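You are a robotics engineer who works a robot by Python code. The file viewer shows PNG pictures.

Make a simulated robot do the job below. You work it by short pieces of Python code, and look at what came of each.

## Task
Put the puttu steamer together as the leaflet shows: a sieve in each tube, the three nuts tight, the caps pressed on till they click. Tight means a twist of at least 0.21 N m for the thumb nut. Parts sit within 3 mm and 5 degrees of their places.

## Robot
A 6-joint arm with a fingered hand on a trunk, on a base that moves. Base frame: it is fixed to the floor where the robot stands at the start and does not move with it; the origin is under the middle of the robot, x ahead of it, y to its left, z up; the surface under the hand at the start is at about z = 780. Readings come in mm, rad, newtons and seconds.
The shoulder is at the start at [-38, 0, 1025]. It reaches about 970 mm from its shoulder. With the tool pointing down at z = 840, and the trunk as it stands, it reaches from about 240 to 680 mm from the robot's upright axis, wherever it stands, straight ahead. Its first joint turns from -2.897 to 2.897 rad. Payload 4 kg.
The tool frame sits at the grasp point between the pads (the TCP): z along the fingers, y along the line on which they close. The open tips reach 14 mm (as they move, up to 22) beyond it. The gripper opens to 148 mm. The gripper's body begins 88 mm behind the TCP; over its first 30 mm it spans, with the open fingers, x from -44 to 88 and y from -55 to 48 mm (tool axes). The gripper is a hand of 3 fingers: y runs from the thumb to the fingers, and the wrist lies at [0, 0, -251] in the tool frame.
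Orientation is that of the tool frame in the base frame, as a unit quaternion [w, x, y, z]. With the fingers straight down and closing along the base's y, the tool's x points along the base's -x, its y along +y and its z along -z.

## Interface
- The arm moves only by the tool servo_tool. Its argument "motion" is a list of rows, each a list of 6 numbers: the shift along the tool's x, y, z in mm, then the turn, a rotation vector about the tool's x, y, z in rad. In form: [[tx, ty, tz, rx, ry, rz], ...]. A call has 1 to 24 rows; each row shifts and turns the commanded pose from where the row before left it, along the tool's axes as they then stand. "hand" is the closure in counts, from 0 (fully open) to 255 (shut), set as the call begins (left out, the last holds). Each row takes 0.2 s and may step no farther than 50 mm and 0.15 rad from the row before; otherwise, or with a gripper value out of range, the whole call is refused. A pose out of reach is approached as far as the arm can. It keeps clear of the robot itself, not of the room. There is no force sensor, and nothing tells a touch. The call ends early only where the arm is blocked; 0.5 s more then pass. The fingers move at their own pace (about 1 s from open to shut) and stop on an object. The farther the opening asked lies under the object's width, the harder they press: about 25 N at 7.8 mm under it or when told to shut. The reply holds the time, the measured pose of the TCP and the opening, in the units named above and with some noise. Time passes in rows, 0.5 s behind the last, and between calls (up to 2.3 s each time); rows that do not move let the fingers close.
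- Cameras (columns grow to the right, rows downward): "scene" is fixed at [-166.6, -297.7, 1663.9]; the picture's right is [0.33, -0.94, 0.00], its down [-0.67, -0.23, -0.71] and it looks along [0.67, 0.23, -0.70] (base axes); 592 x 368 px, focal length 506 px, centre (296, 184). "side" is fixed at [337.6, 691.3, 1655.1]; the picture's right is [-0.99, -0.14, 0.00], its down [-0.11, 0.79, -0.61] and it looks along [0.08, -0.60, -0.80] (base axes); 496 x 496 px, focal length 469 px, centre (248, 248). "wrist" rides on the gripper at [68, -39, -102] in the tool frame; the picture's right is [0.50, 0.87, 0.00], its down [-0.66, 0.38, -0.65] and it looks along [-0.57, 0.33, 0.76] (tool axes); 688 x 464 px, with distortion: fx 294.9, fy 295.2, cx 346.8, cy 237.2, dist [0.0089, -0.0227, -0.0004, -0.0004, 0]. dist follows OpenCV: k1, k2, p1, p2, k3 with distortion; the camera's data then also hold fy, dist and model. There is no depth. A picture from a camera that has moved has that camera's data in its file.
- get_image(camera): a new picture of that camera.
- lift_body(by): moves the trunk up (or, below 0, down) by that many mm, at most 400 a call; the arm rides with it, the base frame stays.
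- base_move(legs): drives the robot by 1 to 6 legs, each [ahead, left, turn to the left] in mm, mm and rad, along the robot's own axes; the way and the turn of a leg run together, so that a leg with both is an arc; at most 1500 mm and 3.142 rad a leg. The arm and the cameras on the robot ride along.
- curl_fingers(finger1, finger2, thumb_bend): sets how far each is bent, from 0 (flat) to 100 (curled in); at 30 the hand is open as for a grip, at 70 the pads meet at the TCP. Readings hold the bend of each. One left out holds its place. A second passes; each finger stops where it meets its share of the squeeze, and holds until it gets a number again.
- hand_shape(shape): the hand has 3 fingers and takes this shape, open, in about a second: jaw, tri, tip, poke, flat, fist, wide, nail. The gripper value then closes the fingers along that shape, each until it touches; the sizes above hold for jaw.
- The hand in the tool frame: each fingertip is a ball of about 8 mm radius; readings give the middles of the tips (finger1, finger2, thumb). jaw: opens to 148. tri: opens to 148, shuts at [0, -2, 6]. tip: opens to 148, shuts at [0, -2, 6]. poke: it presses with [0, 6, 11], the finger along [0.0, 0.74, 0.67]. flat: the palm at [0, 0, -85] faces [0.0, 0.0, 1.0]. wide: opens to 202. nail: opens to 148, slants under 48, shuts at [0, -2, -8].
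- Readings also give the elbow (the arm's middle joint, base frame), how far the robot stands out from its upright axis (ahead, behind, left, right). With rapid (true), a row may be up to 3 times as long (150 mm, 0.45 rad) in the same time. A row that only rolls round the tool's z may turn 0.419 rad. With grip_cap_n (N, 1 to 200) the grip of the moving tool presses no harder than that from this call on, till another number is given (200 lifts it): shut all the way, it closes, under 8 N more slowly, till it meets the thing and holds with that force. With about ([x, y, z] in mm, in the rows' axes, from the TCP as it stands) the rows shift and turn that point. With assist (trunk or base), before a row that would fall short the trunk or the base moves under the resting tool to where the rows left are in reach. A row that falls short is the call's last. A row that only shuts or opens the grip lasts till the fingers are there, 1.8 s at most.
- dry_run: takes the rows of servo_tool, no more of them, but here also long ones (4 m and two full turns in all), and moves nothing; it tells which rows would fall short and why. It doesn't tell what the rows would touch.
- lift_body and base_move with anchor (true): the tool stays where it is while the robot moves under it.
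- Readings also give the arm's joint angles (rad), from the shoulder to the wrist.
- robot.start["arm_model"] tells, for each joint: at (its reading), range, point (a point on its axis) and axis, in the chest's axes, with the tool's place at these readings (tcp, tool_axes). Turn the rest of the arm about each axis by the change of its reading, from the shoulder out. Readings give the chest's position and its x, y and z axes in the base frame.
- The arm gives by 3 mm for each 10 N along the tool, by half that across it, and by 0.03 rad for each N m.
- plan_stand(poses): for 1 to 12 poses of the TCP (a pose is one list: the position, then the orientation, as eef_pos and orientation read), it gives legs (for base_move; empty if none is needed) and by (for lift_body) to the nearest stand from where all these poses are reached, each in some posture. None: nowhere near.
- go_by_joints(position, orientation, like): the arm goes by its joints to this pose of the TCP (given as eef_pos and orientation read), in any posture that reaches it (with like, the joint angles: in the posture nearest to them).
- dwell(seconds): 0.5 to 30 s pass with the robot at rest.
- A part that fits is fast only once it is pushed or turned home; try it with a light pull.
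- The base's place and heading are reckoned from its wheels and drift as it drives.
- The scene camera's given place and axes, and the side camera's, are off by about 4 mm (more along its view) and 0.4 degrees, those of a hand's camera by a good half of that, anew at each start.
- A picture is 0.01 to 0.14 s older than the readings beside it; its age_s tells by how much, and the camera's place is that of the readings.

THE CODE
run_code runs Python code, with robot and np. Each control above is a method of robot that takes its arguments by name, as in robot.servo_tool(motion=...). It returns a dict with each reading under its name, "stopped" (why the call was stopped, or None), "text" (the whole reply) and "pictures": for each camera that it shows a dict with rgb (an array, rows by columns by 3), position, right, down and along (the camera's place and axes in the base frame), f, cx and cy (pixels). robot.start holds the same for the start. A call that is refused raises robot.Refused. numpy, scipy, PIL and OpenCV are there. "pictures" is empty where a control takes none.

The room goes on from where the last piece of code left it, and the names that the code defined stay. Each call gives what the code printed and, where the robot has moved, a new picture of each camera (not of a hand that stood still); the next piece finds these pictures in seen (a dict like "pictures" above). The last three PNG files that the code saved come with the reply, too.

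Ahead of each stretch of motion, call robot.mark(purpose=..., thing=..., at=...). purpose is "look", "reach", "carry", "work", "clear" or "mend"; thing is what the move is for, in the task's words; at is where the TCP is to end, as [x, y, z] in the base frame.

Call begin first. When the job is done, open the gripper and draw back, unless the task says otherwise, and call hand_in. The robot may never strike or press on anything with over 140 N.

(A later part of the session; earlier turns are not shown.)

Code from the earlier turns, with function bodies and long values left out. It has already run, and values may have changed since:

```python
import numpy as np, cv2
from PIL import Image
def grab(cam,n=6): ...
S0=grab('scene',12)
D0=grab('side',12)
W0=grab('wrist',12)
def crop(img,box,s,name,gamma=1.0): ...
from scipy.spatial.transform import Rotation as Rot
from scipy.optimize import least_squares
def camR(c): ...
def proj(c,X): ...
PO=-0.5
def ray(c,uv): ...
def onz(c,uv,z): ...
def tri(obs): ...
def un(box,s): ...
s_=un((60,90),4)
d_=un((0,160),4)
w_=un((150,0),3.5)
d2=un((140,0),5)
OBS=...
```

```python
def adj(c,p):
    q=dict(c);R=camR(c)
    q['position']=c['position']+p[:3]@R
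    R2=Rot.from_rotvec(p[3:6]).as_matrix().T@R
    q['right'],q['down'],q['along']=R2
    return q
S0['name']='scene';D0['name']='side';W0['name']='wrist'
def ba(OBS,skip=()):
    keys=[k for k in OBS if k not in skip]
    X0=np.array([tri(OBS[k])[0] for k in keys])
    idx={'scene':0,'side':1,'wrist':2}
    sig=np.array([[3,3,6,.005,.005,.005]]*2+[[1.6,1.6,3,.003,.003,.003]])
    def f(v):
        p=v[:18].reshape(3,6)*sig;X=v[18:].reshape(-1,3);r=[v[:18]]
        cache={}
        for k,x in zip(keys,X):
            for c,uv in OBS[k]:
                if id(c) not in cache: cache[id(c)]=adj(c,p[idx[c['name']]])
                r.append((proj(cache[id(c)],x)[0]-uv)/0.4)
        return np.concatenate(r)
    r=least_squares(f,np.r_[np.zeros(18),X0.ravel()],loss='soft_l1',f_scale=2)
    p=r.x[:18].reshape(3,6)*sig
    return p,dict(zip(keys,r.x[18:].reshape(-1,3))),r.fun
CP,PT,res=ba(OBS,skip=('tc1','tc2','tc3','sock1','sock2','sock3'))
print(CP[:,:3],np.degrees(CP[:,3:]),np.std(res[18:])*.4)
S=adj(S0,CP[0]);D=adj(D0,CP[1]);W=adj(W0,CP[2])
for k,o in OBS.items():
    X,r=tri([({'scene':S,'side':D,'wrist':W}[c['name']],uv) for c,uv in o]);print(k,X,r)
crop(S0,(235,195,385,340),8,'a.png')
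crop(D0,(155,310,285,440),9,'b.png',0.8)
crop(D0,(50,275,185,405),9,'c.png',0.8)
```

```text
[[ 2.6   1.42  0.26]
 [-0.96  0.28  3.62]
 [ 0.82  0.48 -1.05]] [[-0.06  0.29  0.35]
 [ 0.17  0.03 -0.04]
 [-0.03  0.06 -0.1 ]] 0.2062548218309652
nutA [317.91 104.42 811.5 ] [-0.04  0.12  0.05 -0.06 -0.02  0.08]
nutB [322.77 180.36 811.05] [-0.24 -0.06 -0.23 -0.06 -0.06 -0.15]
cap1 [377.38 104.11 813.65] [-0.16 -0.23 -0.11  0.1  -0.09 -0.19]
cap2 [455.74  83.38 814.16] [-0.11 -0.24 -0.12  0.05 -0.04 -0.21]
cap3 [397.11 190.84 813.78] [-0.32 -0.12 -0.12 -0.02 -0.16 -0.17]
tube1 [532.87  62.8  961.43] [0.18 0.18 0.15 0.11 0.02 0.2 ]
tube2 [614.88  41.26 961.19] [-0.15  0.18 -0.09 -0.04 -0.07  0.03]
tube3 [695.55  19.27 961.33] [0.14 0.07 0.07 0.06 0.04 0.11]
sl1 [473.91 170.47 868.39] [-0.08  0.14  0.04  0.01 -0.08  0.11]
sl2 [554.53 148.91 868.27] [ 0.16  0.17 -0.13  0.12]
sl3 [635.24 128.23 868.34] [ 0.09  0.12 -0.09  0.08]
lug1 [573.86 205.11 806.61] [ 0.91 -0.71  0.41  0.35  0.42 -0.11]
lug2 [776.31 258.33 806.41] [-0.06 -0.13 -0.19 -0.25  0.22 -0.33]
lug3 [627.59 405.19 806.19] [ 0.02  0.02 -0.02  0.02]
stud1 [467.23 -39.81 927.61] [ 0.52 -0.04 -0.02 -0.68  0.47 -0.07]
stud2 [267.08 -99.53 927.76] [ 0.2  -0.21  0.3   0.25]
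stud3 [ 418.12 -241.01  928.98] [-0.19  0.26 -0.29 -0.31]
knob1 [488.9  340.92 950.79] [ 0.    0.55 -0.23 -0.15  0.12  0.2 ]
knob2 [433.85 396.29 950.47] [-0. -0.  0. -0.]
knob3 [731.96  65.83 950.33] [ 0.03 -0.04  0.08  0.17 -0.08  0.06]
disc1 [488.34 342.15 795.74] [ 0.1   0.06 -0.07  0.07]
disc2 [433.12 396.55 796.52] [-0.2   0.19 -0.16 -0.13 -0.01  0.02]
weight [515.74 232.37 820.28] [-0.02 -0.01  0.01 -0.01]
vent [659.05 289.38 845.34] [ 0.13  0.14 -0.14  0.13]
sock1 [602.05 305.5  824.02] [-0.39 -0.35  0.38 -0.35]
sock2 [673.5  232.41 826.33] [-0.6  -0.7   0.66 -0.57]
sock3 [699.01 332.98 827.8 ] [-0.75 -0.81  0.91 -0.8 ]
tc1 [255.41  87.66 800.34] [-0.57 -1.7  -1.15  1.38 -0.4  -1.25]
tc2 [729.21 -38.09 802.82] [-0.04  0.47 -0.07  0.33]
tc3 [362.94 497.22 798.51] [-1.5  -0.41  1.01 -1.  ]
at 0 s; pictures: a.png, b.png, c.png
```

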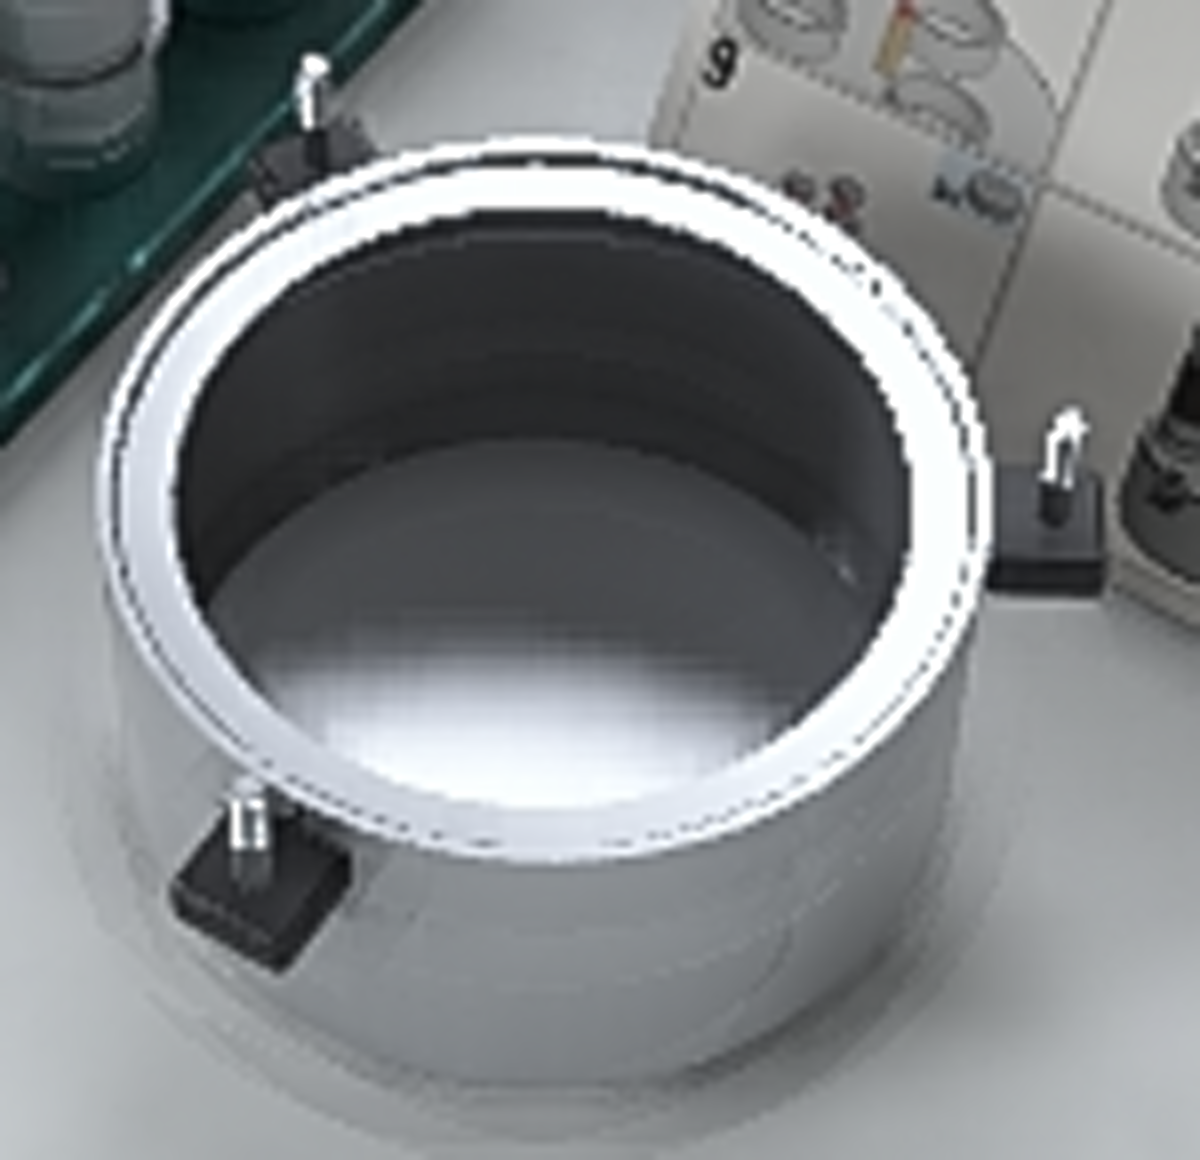

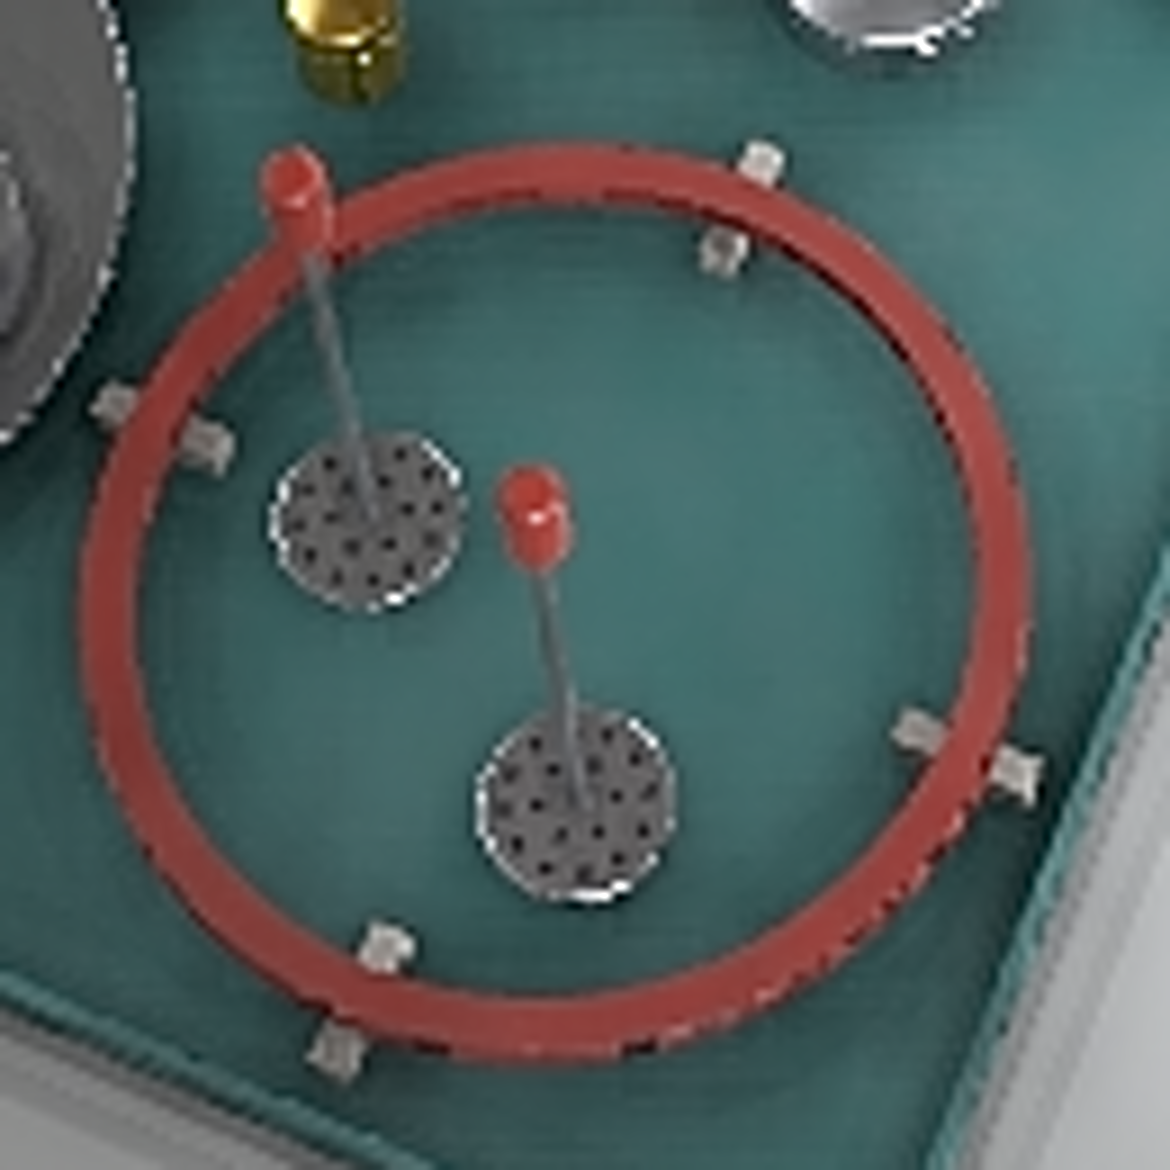

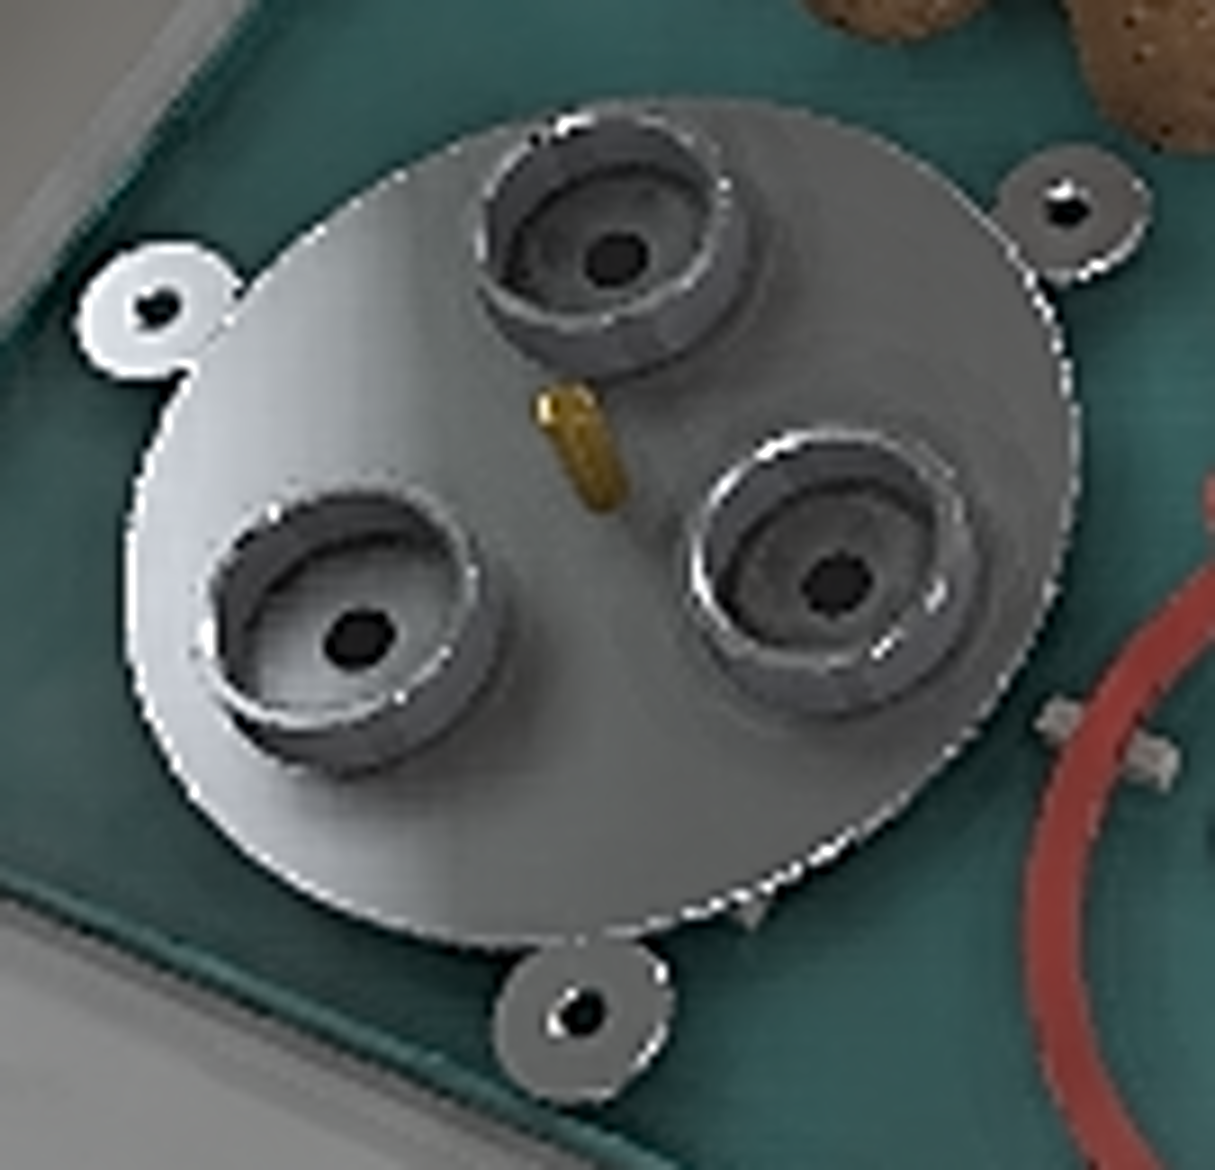

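```python
def circ(c,r,n=90):
    t=np.linspace(0,2*np.pi,n);return np.array(c)+np.stack([r*np.cos(t),r*np.sin(t),0*t],1)
def over(cam,box,s,name,curves=(),pts=(),gamma=1.0,img=None):
    x0,y0,x1,y1=[int(v) for v in box]
    im=cam['rgb'] if img is None else img
    x0=max(x0,0);y0=max(y0,0)
    a=np.clip(im[y0:y1,x0:x1].astype(np.float32)/255,0,1)**gamma*255
    a=np.clip(cv2.resize(a,None,fx=s,fy=s,interpolation=cv2.INTER_CUBIC),0,255).astype(np.uint8).copy()
    cols=[(0,255,0),(255,255,0),(0,255,255),(255,0,255),(255,128,0),(80,120,255)]
    for i,cv in enumerate(curves):
        p=(proj(cam,cv)-[x0,y0]+.5)*s-.5
        cv2.polylines(a,[np.round(p*16).astype(np.int32)],False,cols[i%6],1,cv2.LINE_AA,4)
    for X in pts:
        p=np.round((proj(cam,X)[0]-[x0,y0]+.5)*s-.5).astype(int)
        cv2.drawMarker(a,(int(p[0]),int(p[1])),(255,0,0),cv2.MARKER_CROSS,14,1)
    if name: Image.fromarray(a).save(name)
    return a
def fitcirc(obs,x0,fixz=None):
    # obs: list of (cam,[uv..]); horizontal circle
    def f(v):
        z=v[2] if fixz is None else fixz
        r=[]
        for c,uvs in obs:
            for uv in uvs:
                X=onz(c,uv,z);r.append(np.hypot(*(X[:2]-v[:2]))-v[3])
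        r.append((v[2]-x0[2])*1e-3)
        return r
    r=least_squares(f,x0)
    if fixz is not None:r.x[2]=fixz
    return r.x,np.std(r.fun)
a_=un((235,195),8);b_=un((155,310),9);c_=un((50,275),9)
potin=[(S,[a_(*p) for p in [(175,500),(250,325),(400,232),(540,207),(700,240),(850,350),(912,520),(850,680),(700,778),(540,808),(380,772),(240,665)]]),
       (D,[d2(*p) for p in [(500,835),(560,745),(700,703),(820,745),(876,835),(830,915),(690,962),(560,925)]]),
       (W,[w_(*p) for p in [(213,0),(228,150),(220,270),(165,360),(70,403)]])]
print('pot in',fitcirc(potin,[384,-127,905,80]))
potout=[(S,[a_(*p) for p in [(97,490),(170,305),(380,160),(540,137),(700,163),(900,295),(992,510),(900,720),(700,838),(540,860),(380,832),(170,690)]])]
print('pot out',fitcirc(potout,[384,-127,905,80],908))
gout=[(D,[b_(*p) for p in [(80,600),(185,320),(570,143),(900,280),(1030,570),(920,880),(540,1060),(200,910)]]),
      (W,[w_(*p) for p in [(869,790),(1000,622),(1130,597),(1250,640),(1293,730),(1230,850),(1050,927),(920,895)]]),
      (S,[s_(*p) for p in [(387,430),(350,372),(230,338),(150,355),(330,535),(170,597),(70,565)]])]
print('g out',fitcirc(gout,[440,360,803,95]))
gin=[(D,[b_(*p) for p in [(135,600),(235,355),(570,195),(865,315),(975,570),(880,840),(540,998),(240,870)]]),
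      (W,[w_(*p) for p in [(891,790),(1010,655),(1130,628),(1230,662),(1264,730),(1210,835),(1050,904),(935,876)]])]
print('g in',fitcirc(gin,[440,360,803,95]))
lid=[(D,[c_(*p) for p in [(125,590),(200,350),(420,170),(690,95),(930,165),(1082,440),(1000,710),(800,880),(540,946),(250,850)]])]
print('lid',fitcirc(lid,[660,290,806,100],806.4))
for k,pp in dict(s1=[(690,560),(830,425),(955,540),(815,675)],s2=[(473,240),(610,107),(730,210),(590,335)],s3=[(200,630),(360,485),(482,590),(320,732)]).items():
    print(k,fitcirc([(D,[c_(*p) for p in pp])],[660,290,826,30],826))
print('holes',[onz(D,c_(*p),806.4) for p in [(838,585),(616,260),(360,638),(1067,208),(156,310),(580,1015),(605,495)]])
print('disc',fitcirc([(D,[b_(*p) for p in [(476,805),(580,707),(678,800),(580,903)]])],[430,400,796,20],796))
print('nutC',onz(D,d_(508,382),811))
st=np.array([PT['stud%d'%i] for i in (1,2,3)]);print(st.mean(0),np.linalg.norm((st-st.mean(0))[:,:2],axis=1),np.degrees(np.arctan2(*(st-st.mean(0))[:,1::-1].T)))
st=np.array([PT['lug%d'%i] for i in (1,2,3)]);print(st.mean(0),np.linalg.norm((st-st.mean(0))[:,:2],axis=1),np.degrees(np.arctan2(*(st-st.mean(0))[:,1::-1].T)))
```

```text
pot in (array([ 382.41, -127.37,  900.72,   86.65]), np.float64(1.8544127694123442))
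pot out (array([ 380.78, -127.6 ,  908.  ,  103.31]), np.float64(0.7027308685696091))
g out (array([445.02, 353.14, 810.01,  99.55]), np.float64(1.5616692799490763))
g in (array([445.04, 353.31, 807.89,  86.45]), np.float64(1.2879809092454522))
lid (array([657.56, 290.26, 806.4 , 104.82]), np.float64(0.8597841356980493))
s1 (array([601.17, 305.53, 826.  ,  29.05]), np.float64(0.6407975247255631))
s2 (array([673.68, 232.61, 826.  ,  29.54]), np.float64(0.6260325632627934))
s3 (array([699.1 , 333.34, 826.  ,  29.16]), np.float64(0.31062265204096534))
holes [array([601.59, 304.76, 806.4 ]), array([674.99, 232.08, 806.4 ]), array([701.08, 331.61, 806.4 ]), array([575.13, 203.79, 806.4 ]), array([775.36, 259.68, 806.4 ]), array([627.53, 406.1 , 806.4 ]), array([658.94, 290.75, 806.4 ])]
disc (array([433.23, 396.58, 796.  ,  20.49]), np.float64(0.17679217399971695))
nutC [692.19 111.66 811.  ]
[ 384.13 -126.78  928.15] [120.26 120.19 119.18] [ 46.32 166.89 -73.43]
[659.32 289.48 806.38] [120.06 121.07 119.98] [-135.24  -14.92  105.34]
at 0 s; pictures: none, as the robot has not moved
```

```python
R0=np.array([[-1,0,0],[0,1,0],[0,0,-1.]])
def Ryaw(psi): return Rot.from_euler('z',psi,degrees=True).as_matrix()@R0
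def quat(R):
    q=Rot.from_matrix(R).as_quat();return [q[3],q[0],q[1],q[2]]
def q2R(q): return Rot.from_quat([q[1],q[2],q[3],q[0]]).as_matrix()
keyp={'gasket':([365,306,815],-60),'lid':([659,290,845],-45),'lidup':([659,290,1020],-45),'nutC':([692,112,815],-45),'tube3':([695,19,945],-45),'sv3':([732,66,950],-45),'sv3up':([732,66,1150],-45),
'svp':([440,-141,1270],-45),'svp2':([342,-170,1270],-45),'stud2':([267,-100,930],-45),'nutA':([318,104,815],-45)}
r=robot.plan_stand(poses=[list(map(float,p))+list(map(float,quat(Ryaw(y)))) for p,y in keyp.values()]);print(r['text'])
p0=np.array(robot.start['eef_pos']);Rc=q2R(robot.start['orientation'])
for k,(p,y) in keyp.items():
    row=list(Rc.T@(np.array(p)-p0))+list(Rot.from_matrix(Rc.T@Ryaw(y)).as_rotvec())
    print(k,robot.dry_run(motion=[[float(v) for v in row]])['text'])
e_=un((310,95),5)
print(tri([(S,e_(203,57)),(D,d2(47,492))]),tri([(S,e_(1265,462)),(D,d2(449,49))]),onz(S,e_(912,1172),790),onz(D,d2(392,1008),790))
pc=[382,-127.3]
over(S,(235,195,385,340),8,'a.png',[circ(pc+[903],86),circ(pc+[903],100.5),circ(pc+[906],103),circ(pc+[790],103)])
over(W,(0,0,280,190),5,'b.png',[circ(pc+[903],86),circ(pc+[903],100.5),circ(pc+[906],103),circ(pc+[790],103)]);
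over(D,(220,120,350,240),9,'c.png',[circ(pc+[903],86),circ(pc+[903],100.5),circ(pc+[906],103),circ(pc+[790],103)]);
```

```text
legs: None
by: None
gasket every row is in reach
fingertips at the last pose, as now bent (base frame): [[364.0, 388.0, 808.0], [435.0, 265.0, 808.0], [293.0, 265.0, 808.0]]
lid would fall short: row 1 (row 1: the arm is stretched; short by 44.0 mm and 0.07 rad; no clear posture reaches the last pose from here; it does with the base 100.0 mm ahead and 0.0 to the left; it does with the tool turned by [0.367, -0.367, 0.0] rad about the base axes; with assist the robot looks for a place from which the rows are in reach)
fingertips at the last pose, as now bent (base frame): [[637.0, 369.0, 838.0], [737.0, 268.0, 838.0], [600.0, 231.0, 838.0]]
lidup would fall short: row 1 (row 1: the arm is stretched; short by 81.0 mm and 0.175 rad; no clear posture reaches the last pose from here; it does with the base 200.0 mm ahead and 0.0 to the left; with assist the robot looks for a place from which the rows are in reach)
fingertips at the last pose, as now bent (base frame): [[637.0, 369.0, 1013.0], [737.0, 268.0, 1013.0], [600.0, 231.0, 1013.0]]
nutC would fall short: row 1 (row 1: the arm is stretched; short by 19.0 mm and 0.035 rad; no clear posture reaches the last pose from here; it does with the base 100.0 mm ahead and 0.0 to the left; it does with the tool turned by [0.367, -0.367, 0.0] rad about the base axes; with assist the robot looks for a place from which the rows are in reach)
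fingertips at the last pose, as now bent (base frame): [[670.0, 190.0, 808.0], [770.0, 90.0, 808.0], [633.0, 53.0, 808.0]]
tube3 would fall short: row 1 (row 1: the arm is stretched; short by 34.0 mm and 0.07 rad; the last pose is in reach with the trunk moved by 100.0 mm; with assist the robot looks for a place from which the rows are in reach)
fingertips at the last pose, as now bent (base frame): [[673.0, 97.0, 938.0], [773.0, -3.0, 938.0], [636.0, -40.0, 938.0]]
sv3 would fall short: row 1 (row 1: the arm is stretched; short by 83.0 mm and 0.157 rad; no clear posture reaches the last pose from here; it does with the base 200.0 mm ahead and 0.0 to the left; it does with the tool turned by [0.0, -0.524, 0.0] rad about the base axes; with assist the robot looks for a place from which the rows are in reach)
fingertips at the last pose, as now bent (base frame): [[710.0, 144.0, 943.0], [810.0, 44.0, 943.0], [673.0, 7.0, 943.0]]
sv3up would fall short: row 1 (row 1: joint 5 at its end (1 is at the shoulder); short by 143.0 mm and 0.279 rad; no clear posture reaches the last pose from here; it does with the base 300.0 mm ahead and 0.0 to the left; with assist the robot looks for a place from which the rows are in reach)
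fingertips at the last pose, as now bent (base frame): [[710.0, 144.0, 1143.0], [810.0, 44.0, 1143.0], [673.0, 7.0, 1143.0]]
svp every row is in reach
fingertips at the last pose, as now bent (base frame): [[417.0, -62.0, 1263.0], [517.0, -163.0, 1263.0], [380.0, -199.0, 1263.0]]
svp2 every row is in reach
fingertips at the last pose, as now bent (base frame): [[319.0, -91.0, 1263.0], [419.0, -192.0, 1263.0], [282.0, -228.0, 1263.0]]
stud2 every row is in reach
fingertips at the last pose, as now bent (base frame): [[244.0, -21.0, 923.0], [345.0, -121.0, 923.0], [207.0, -158.0, 923.0]]
nutA every row is in reach
fingertips at the last pose, as now bent (base frame): [[296.0, 183.0, 808.0], [396.0, 83.0, 808.0], [259.0, 46.0, 808.0]]
(array([ 666.95, -135.31, 1048.67]), array([ 0.36, -0.64,  0.44,  0.59])) (array([ 557.18, -537.09, 1050.08]), array([ 0.57, -1.1 ,  1.02,  1.48])) [ 412.34 -496.9   790.  ] [524.01 -97.54 790.  ]
at 0 s; pictures: scene, wrist, side, a.png, b.png, c.png
```

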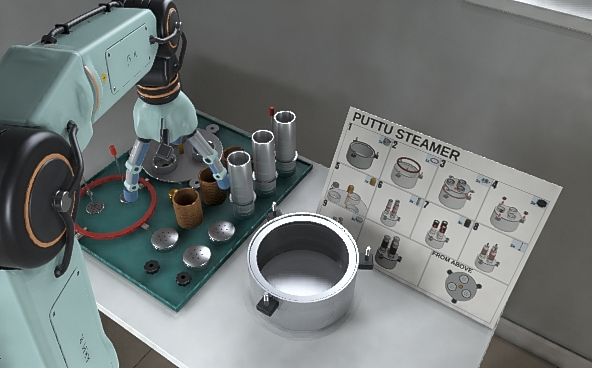

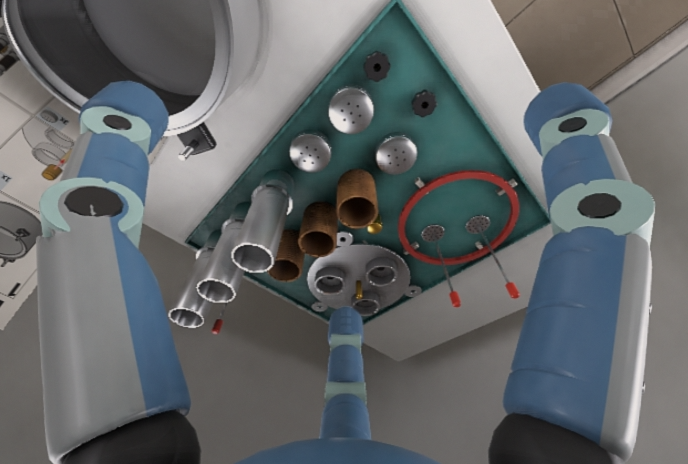

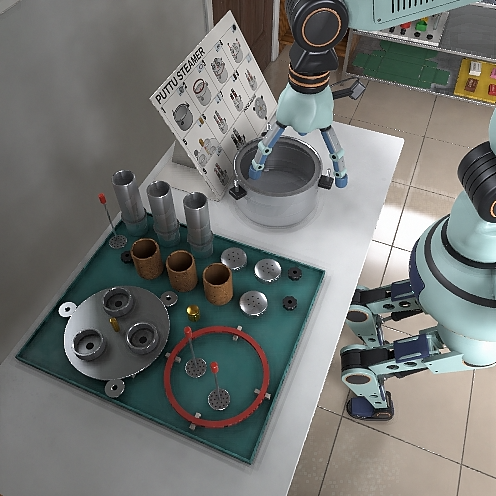

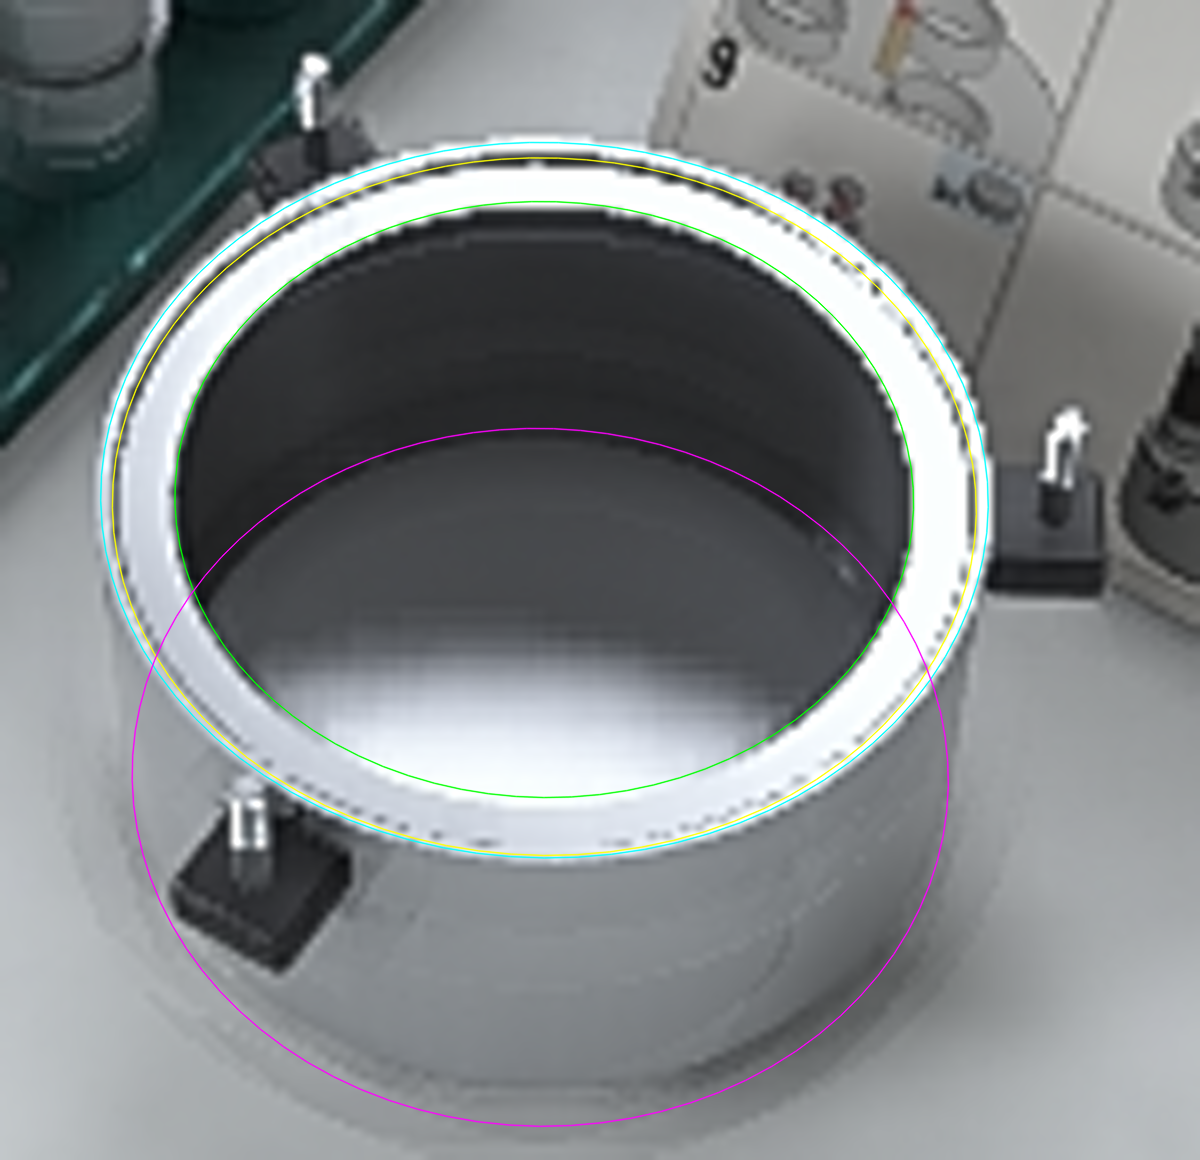

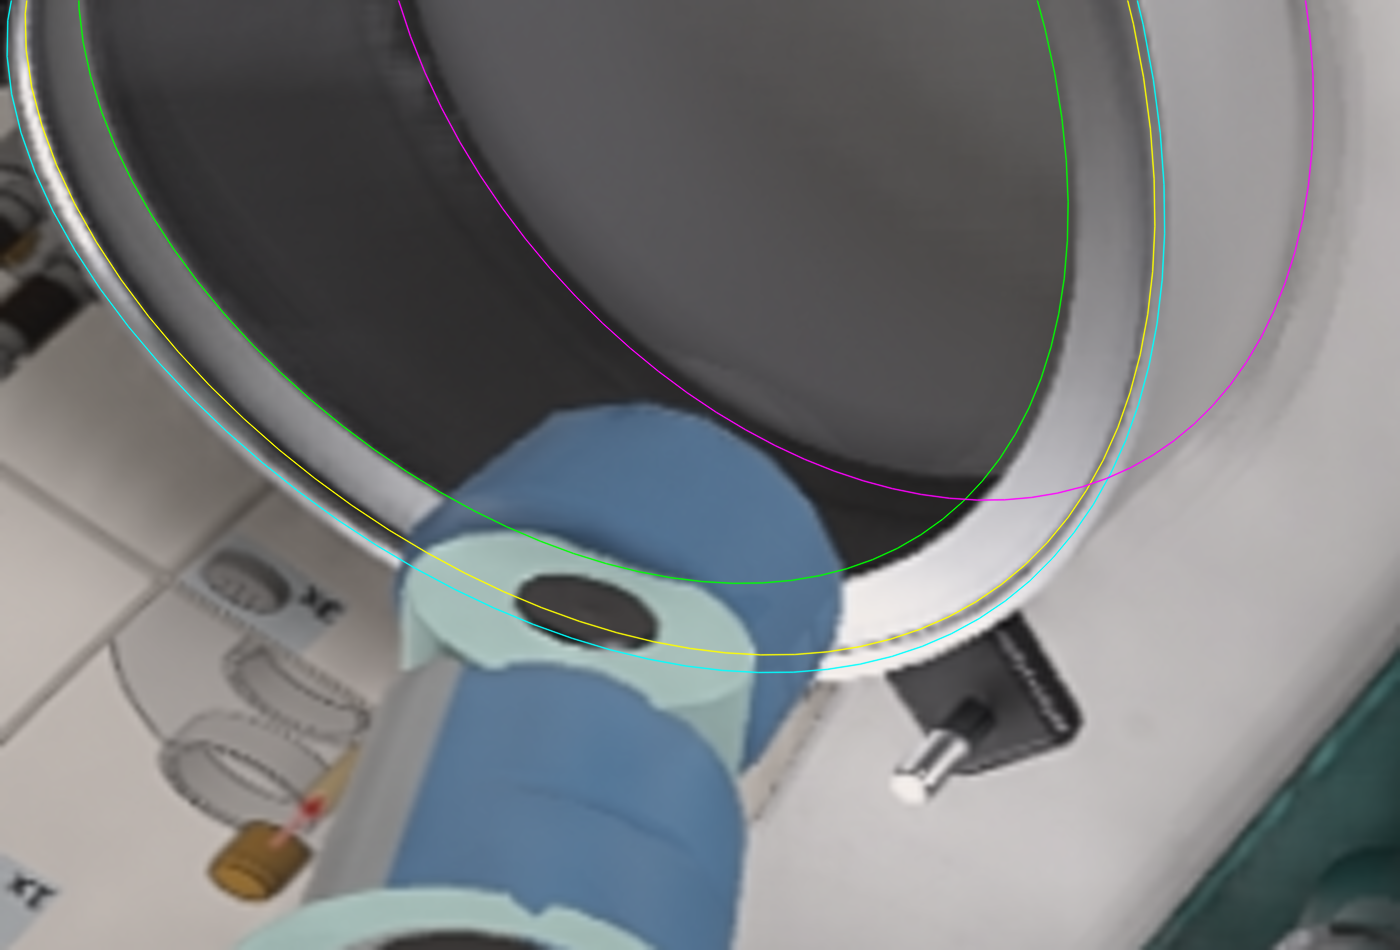

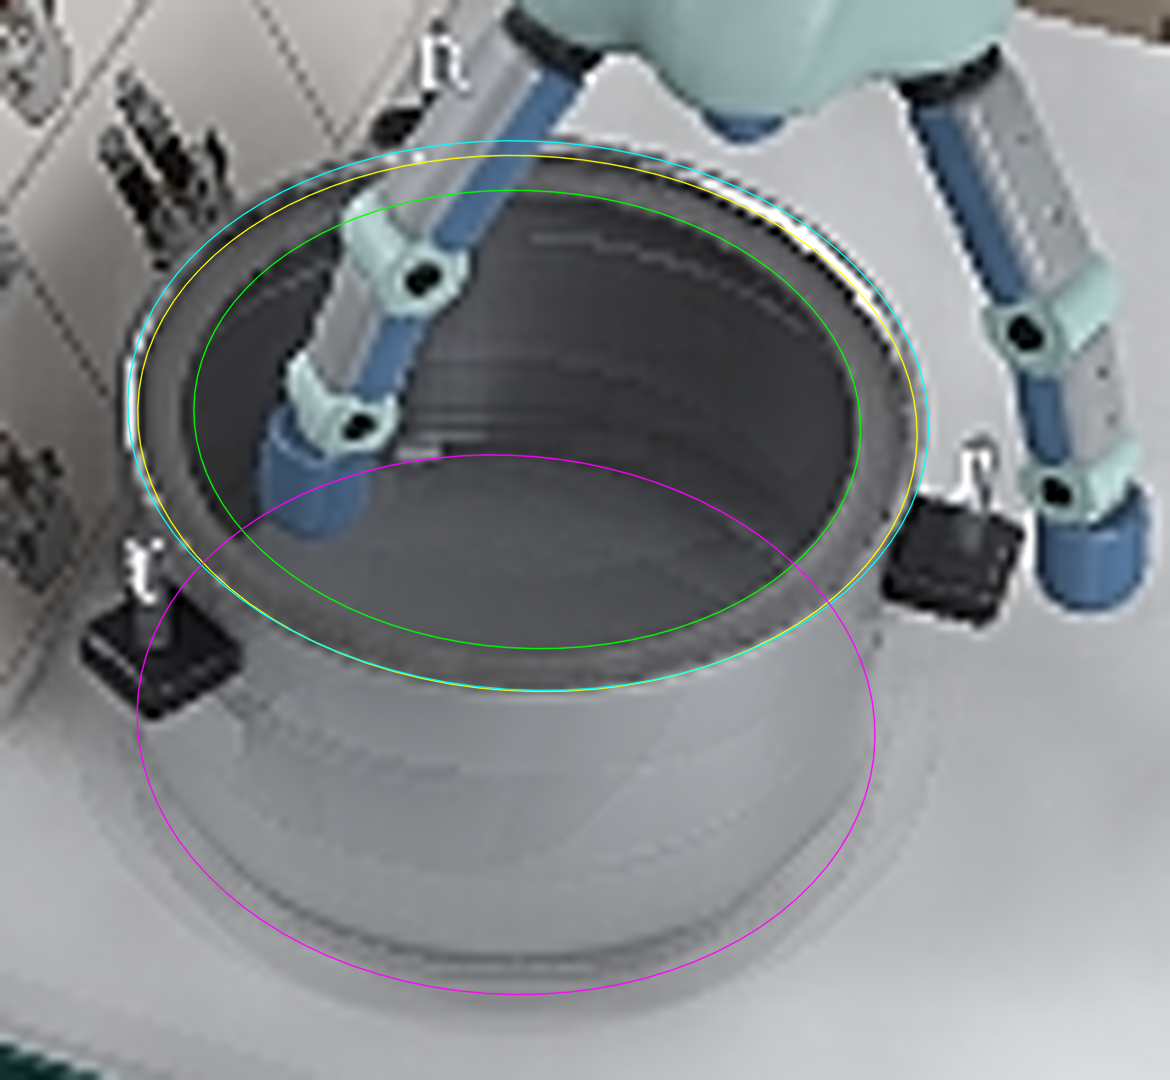

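```python
crop(D0,(280,110,496,496),3,'a.png',0.8)
crop(S0,(0,100,240,368),4,'b.png',0.8)
for z in (780,790):
    print(z,[onz(D,p,z) for p in [(403,140),(345,320),(289,494)]],[onz(S,p,z) for p in [(97,303),(185,367)]],[onz(W,p,z) for p in [(490,0),(538,88)]])
print(tri([(S,s_(465,887)),(W,w_(862,-4))]))
keyp2={'gasket':([365,306,815],-60),'lid':([659,290,845],-45),'lidup':([640,280,920],-45),'nutC':([692,112,815],-45),'tube3':([695,19,945],-45),'sv3':([732,66,960],-45),
'svp':([440,-141,1270],-45),'svp2':([342,-170,1270],-45),'stud2':([267,-100,930],-45),'nutA':([318,104,815],-45),'nutB':([323,180,815],-45),'gp':([302,-173,920],-60)}
r=robot.plan_stand(poses=[list(map(float,p))+list(map(float,quat(Ryaw(y)))) for p,y in keyp2.values()]);print(r['text'])
```

```text
780 [array([  47.71, -413.95,  780.  ]), array([202.44, 189.7 , 780.  ]), array([290.25, 532.69, 780.  ])] [array([224.38, 252.46, 780.  ]), array([161.66,  23.43, 780.  ])] [array([200.84, 182.45, 780.  ]), array([234.13, 308.25, 780.  ])]
790 [array([  51.05, -401.3 ,  790.  ]), array([204.  , 195.43, 790.  ]), array([290.8 , 534.49, 790.  ])] [array([219.95, 246.2 , 790.  ]), array([157.95,  19.76, 790.  ])] [array([202.47, 178.98, 790.  ]), array([234.97, 301.8 , 790.  ])]
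(array([254.34,  89.51, 788.49]), array([ 0.33, -0.02,  0.19,  0.01]))
legs: None
by: None
at 0 s; pictures: scene, wrist, side, a.png, b.png
```

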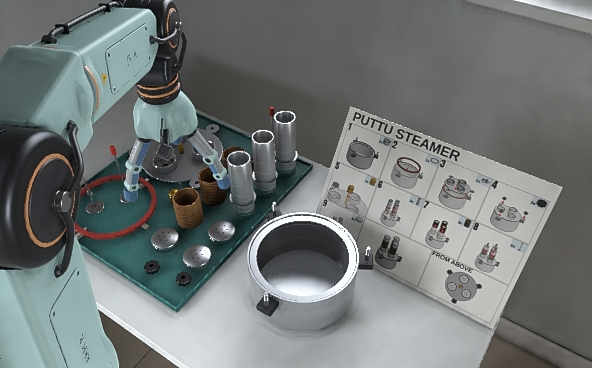

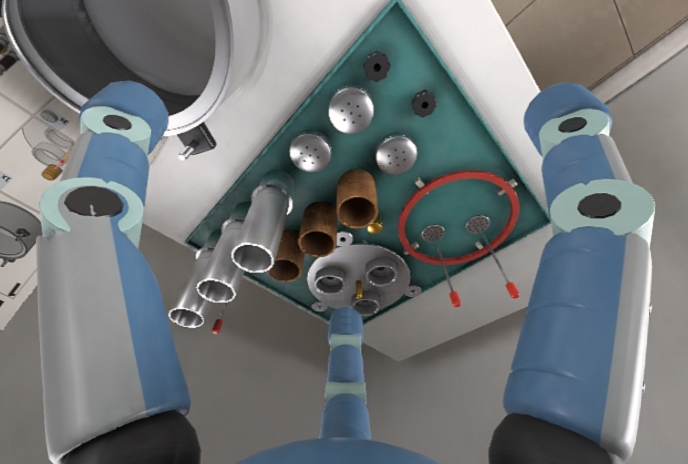

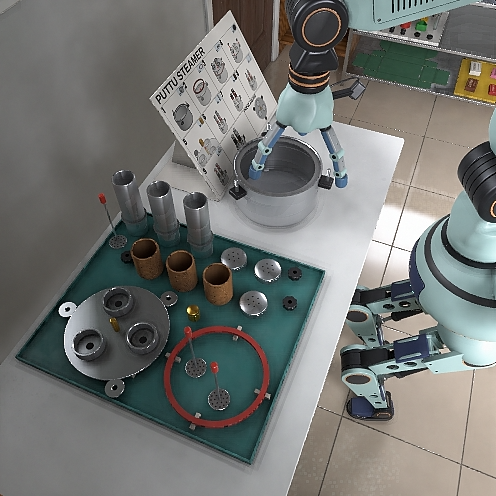

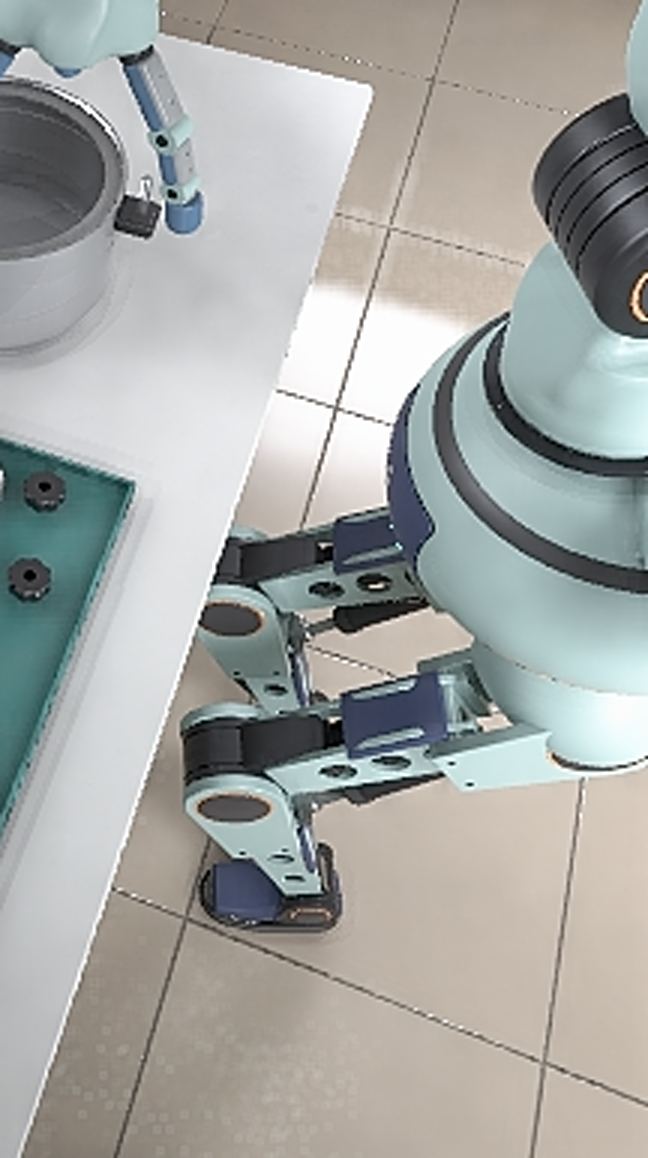

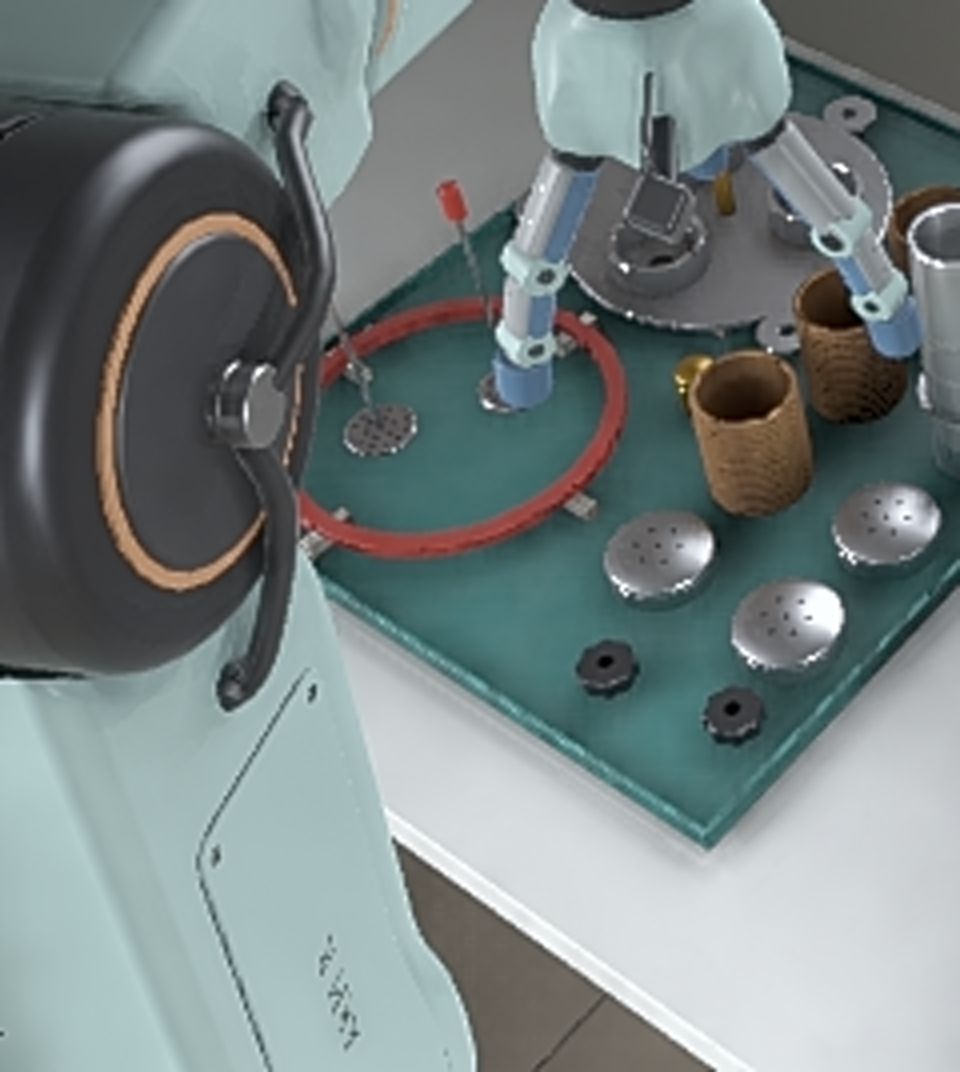

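```python
print(onz(D,(409,265),780),onz(D,(409,265),850))
robot.mark(purpose='reach',thing='gasket (take a stand that reaches all parts)',at=[365,306,815])
r=robot.lift_body(by=110);print(r['text'])
def dry(p,y,base=(0,0),r0=None):
    p0=np.array(r['eef_pos']);Rc=q2R(r['orientation'])
    row=list(Rc.T@(np.array(p)-[base[0],base[1],0]-p0))+list(Rot.from_matrix(Rc.T@Ryaw(y)).as_rotvec())
    return robot.dry_run(motion=[[float(v) for v in row]])['text'].split('\n')[0][:200]
keyp2['nutAup']=([318,104,885],-45);keyp2['lidup']=([659,290,1000],-45);keyp2['sv3up']=([732,66,1000],-45)
for b in [(50,90),(60,80),(65,110)]:
    print(b)
    for k,(p,y) in keyp2.items():
        t=dry(p,y,b)
        if not t.startswith('every'): print('  ',k,t)
```

```text
[ 60.12  27.03 780.  ] [ 82.49  80.21 850.  ]
time: 1.9
eef_pos: [336.3, 73.8, 1208.1]
orientation: [0.001, -0.001, 1.0, 0.0]
grip_width: 148.0
shape: jaw
bend: [30.0, 30.0, 30.0]
fingertips: [[71.0, 41.1, 5.5], [-70.5, 40.9, 6.4], [-0.3, -81.9, 5.5]]
joint angles: [-0.229, -0.159, 0.0, 1.876, -0.028, 1.307, -1.337]
elbow: [3.9, -6.1, 1514.1]
trunk travel left (down, up): [-285.0, 32.0]
robot x, y, heading: [-0.3, -0.5, 0.003]
stands out: [420.0, 270.0, 353.0, 260.0]
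chest position: [-51.0, 0.5, 1139.7]
chest axes: [[0.9929, 0.0, -0.1193], [0.0, 1.0, 0.0], [0.1193, 0.0, 0.9929]]
(50, 90)
(60, 80)
   nutA would fall short: row 1 (row 1: joint 3 at its end (1 is at the shoulder); short by 12.0 mm and 0.017 rad; another posture of the arm reaches the last pose; with assist the robot looks for a place fro
(65, 110)
   nutB would fall short: row 1 (row 1: the arm can't take that pose from this posture; short by 9.0 mm and 0.017 rad; another posture of the arm reaches the last pose; with assist the robot looks for a place
   nutAup would fall short: row 1 (row 1: joint 3 at its end (1 is at the shoulder); short by 13.0 mm and 0.035 rad; the last pose is in reach with the trunk moved by -50.0 mm; with assist the robot looks for a
at 2 s; pictures: scene, wrist, side
```

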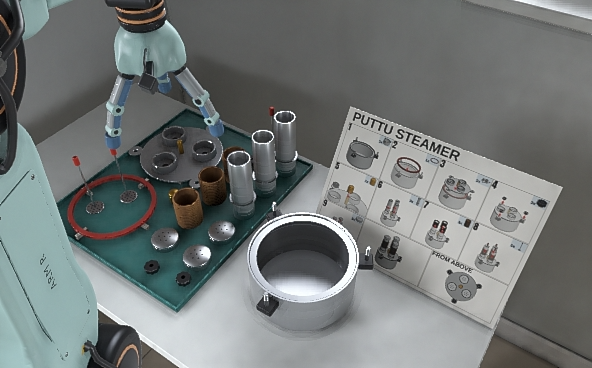

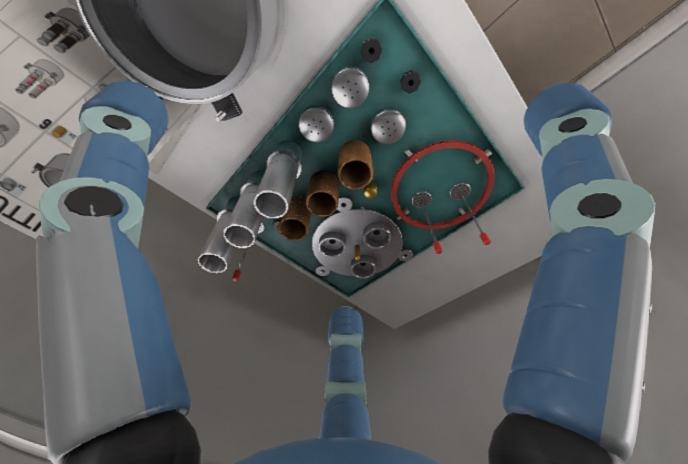

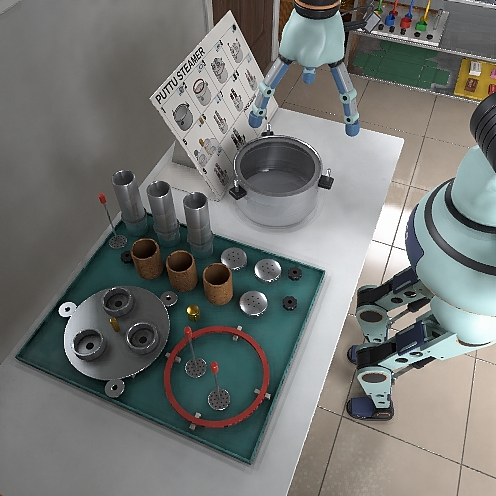

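```python
S1=grab('scene',10);D1=grab('side',10);W1=grab('wrist',10)
S1['name']='scene';D1['name']='side';W1['name']='wrist';W1['pose']=(np.array(r['eef_pos']),q2R(r['orientation']))
for b in [(30,70),(40,70),(35,40),(45,40),(52,70),(45,70)]:
    print(b)
    for k in ['lid','lidup','sv3','sv3up','nutC','nutA','nutAup','nutB','stud2','svp']:
        p,y=keyp2[k];t=dry(p,y,b)
        if not t.startswith('every'): print('  ',k,t[:130])
crop(S1,(50,90,330,330),5,'a.png',0.8)
crop(W1,(0,0,200,250),5,'b.png',0.8)
```

```text
(30, 70)
   sv3 would fall short: row 1 (row 1: the arm is stretched; short by 5.0 mm and 0.0 rad; no clear posture reaches the last pose from her
   sv3up would fall short: row 1 (row 1: the arm is stretched; short by 12.0 mm and 0.017 rad; no clear posture reaches the last pose from 
(40, 70)
(35, 40)
   sv3up would fall short: row 1 (row 1: the arm is stretched; short by 7.0 mm and 0.017 rad; no clear posture reaches the last pose from h
(45, 40)
(52, 70)
   nutA would fall short: row 1 (row 1: the arm can't take that pose from this posture; short by 7.0 mm and 0.017 rad; another posture of 
(45, 70)
at 2 s; pictures: scene, wrist, side, a.png, b.png
```

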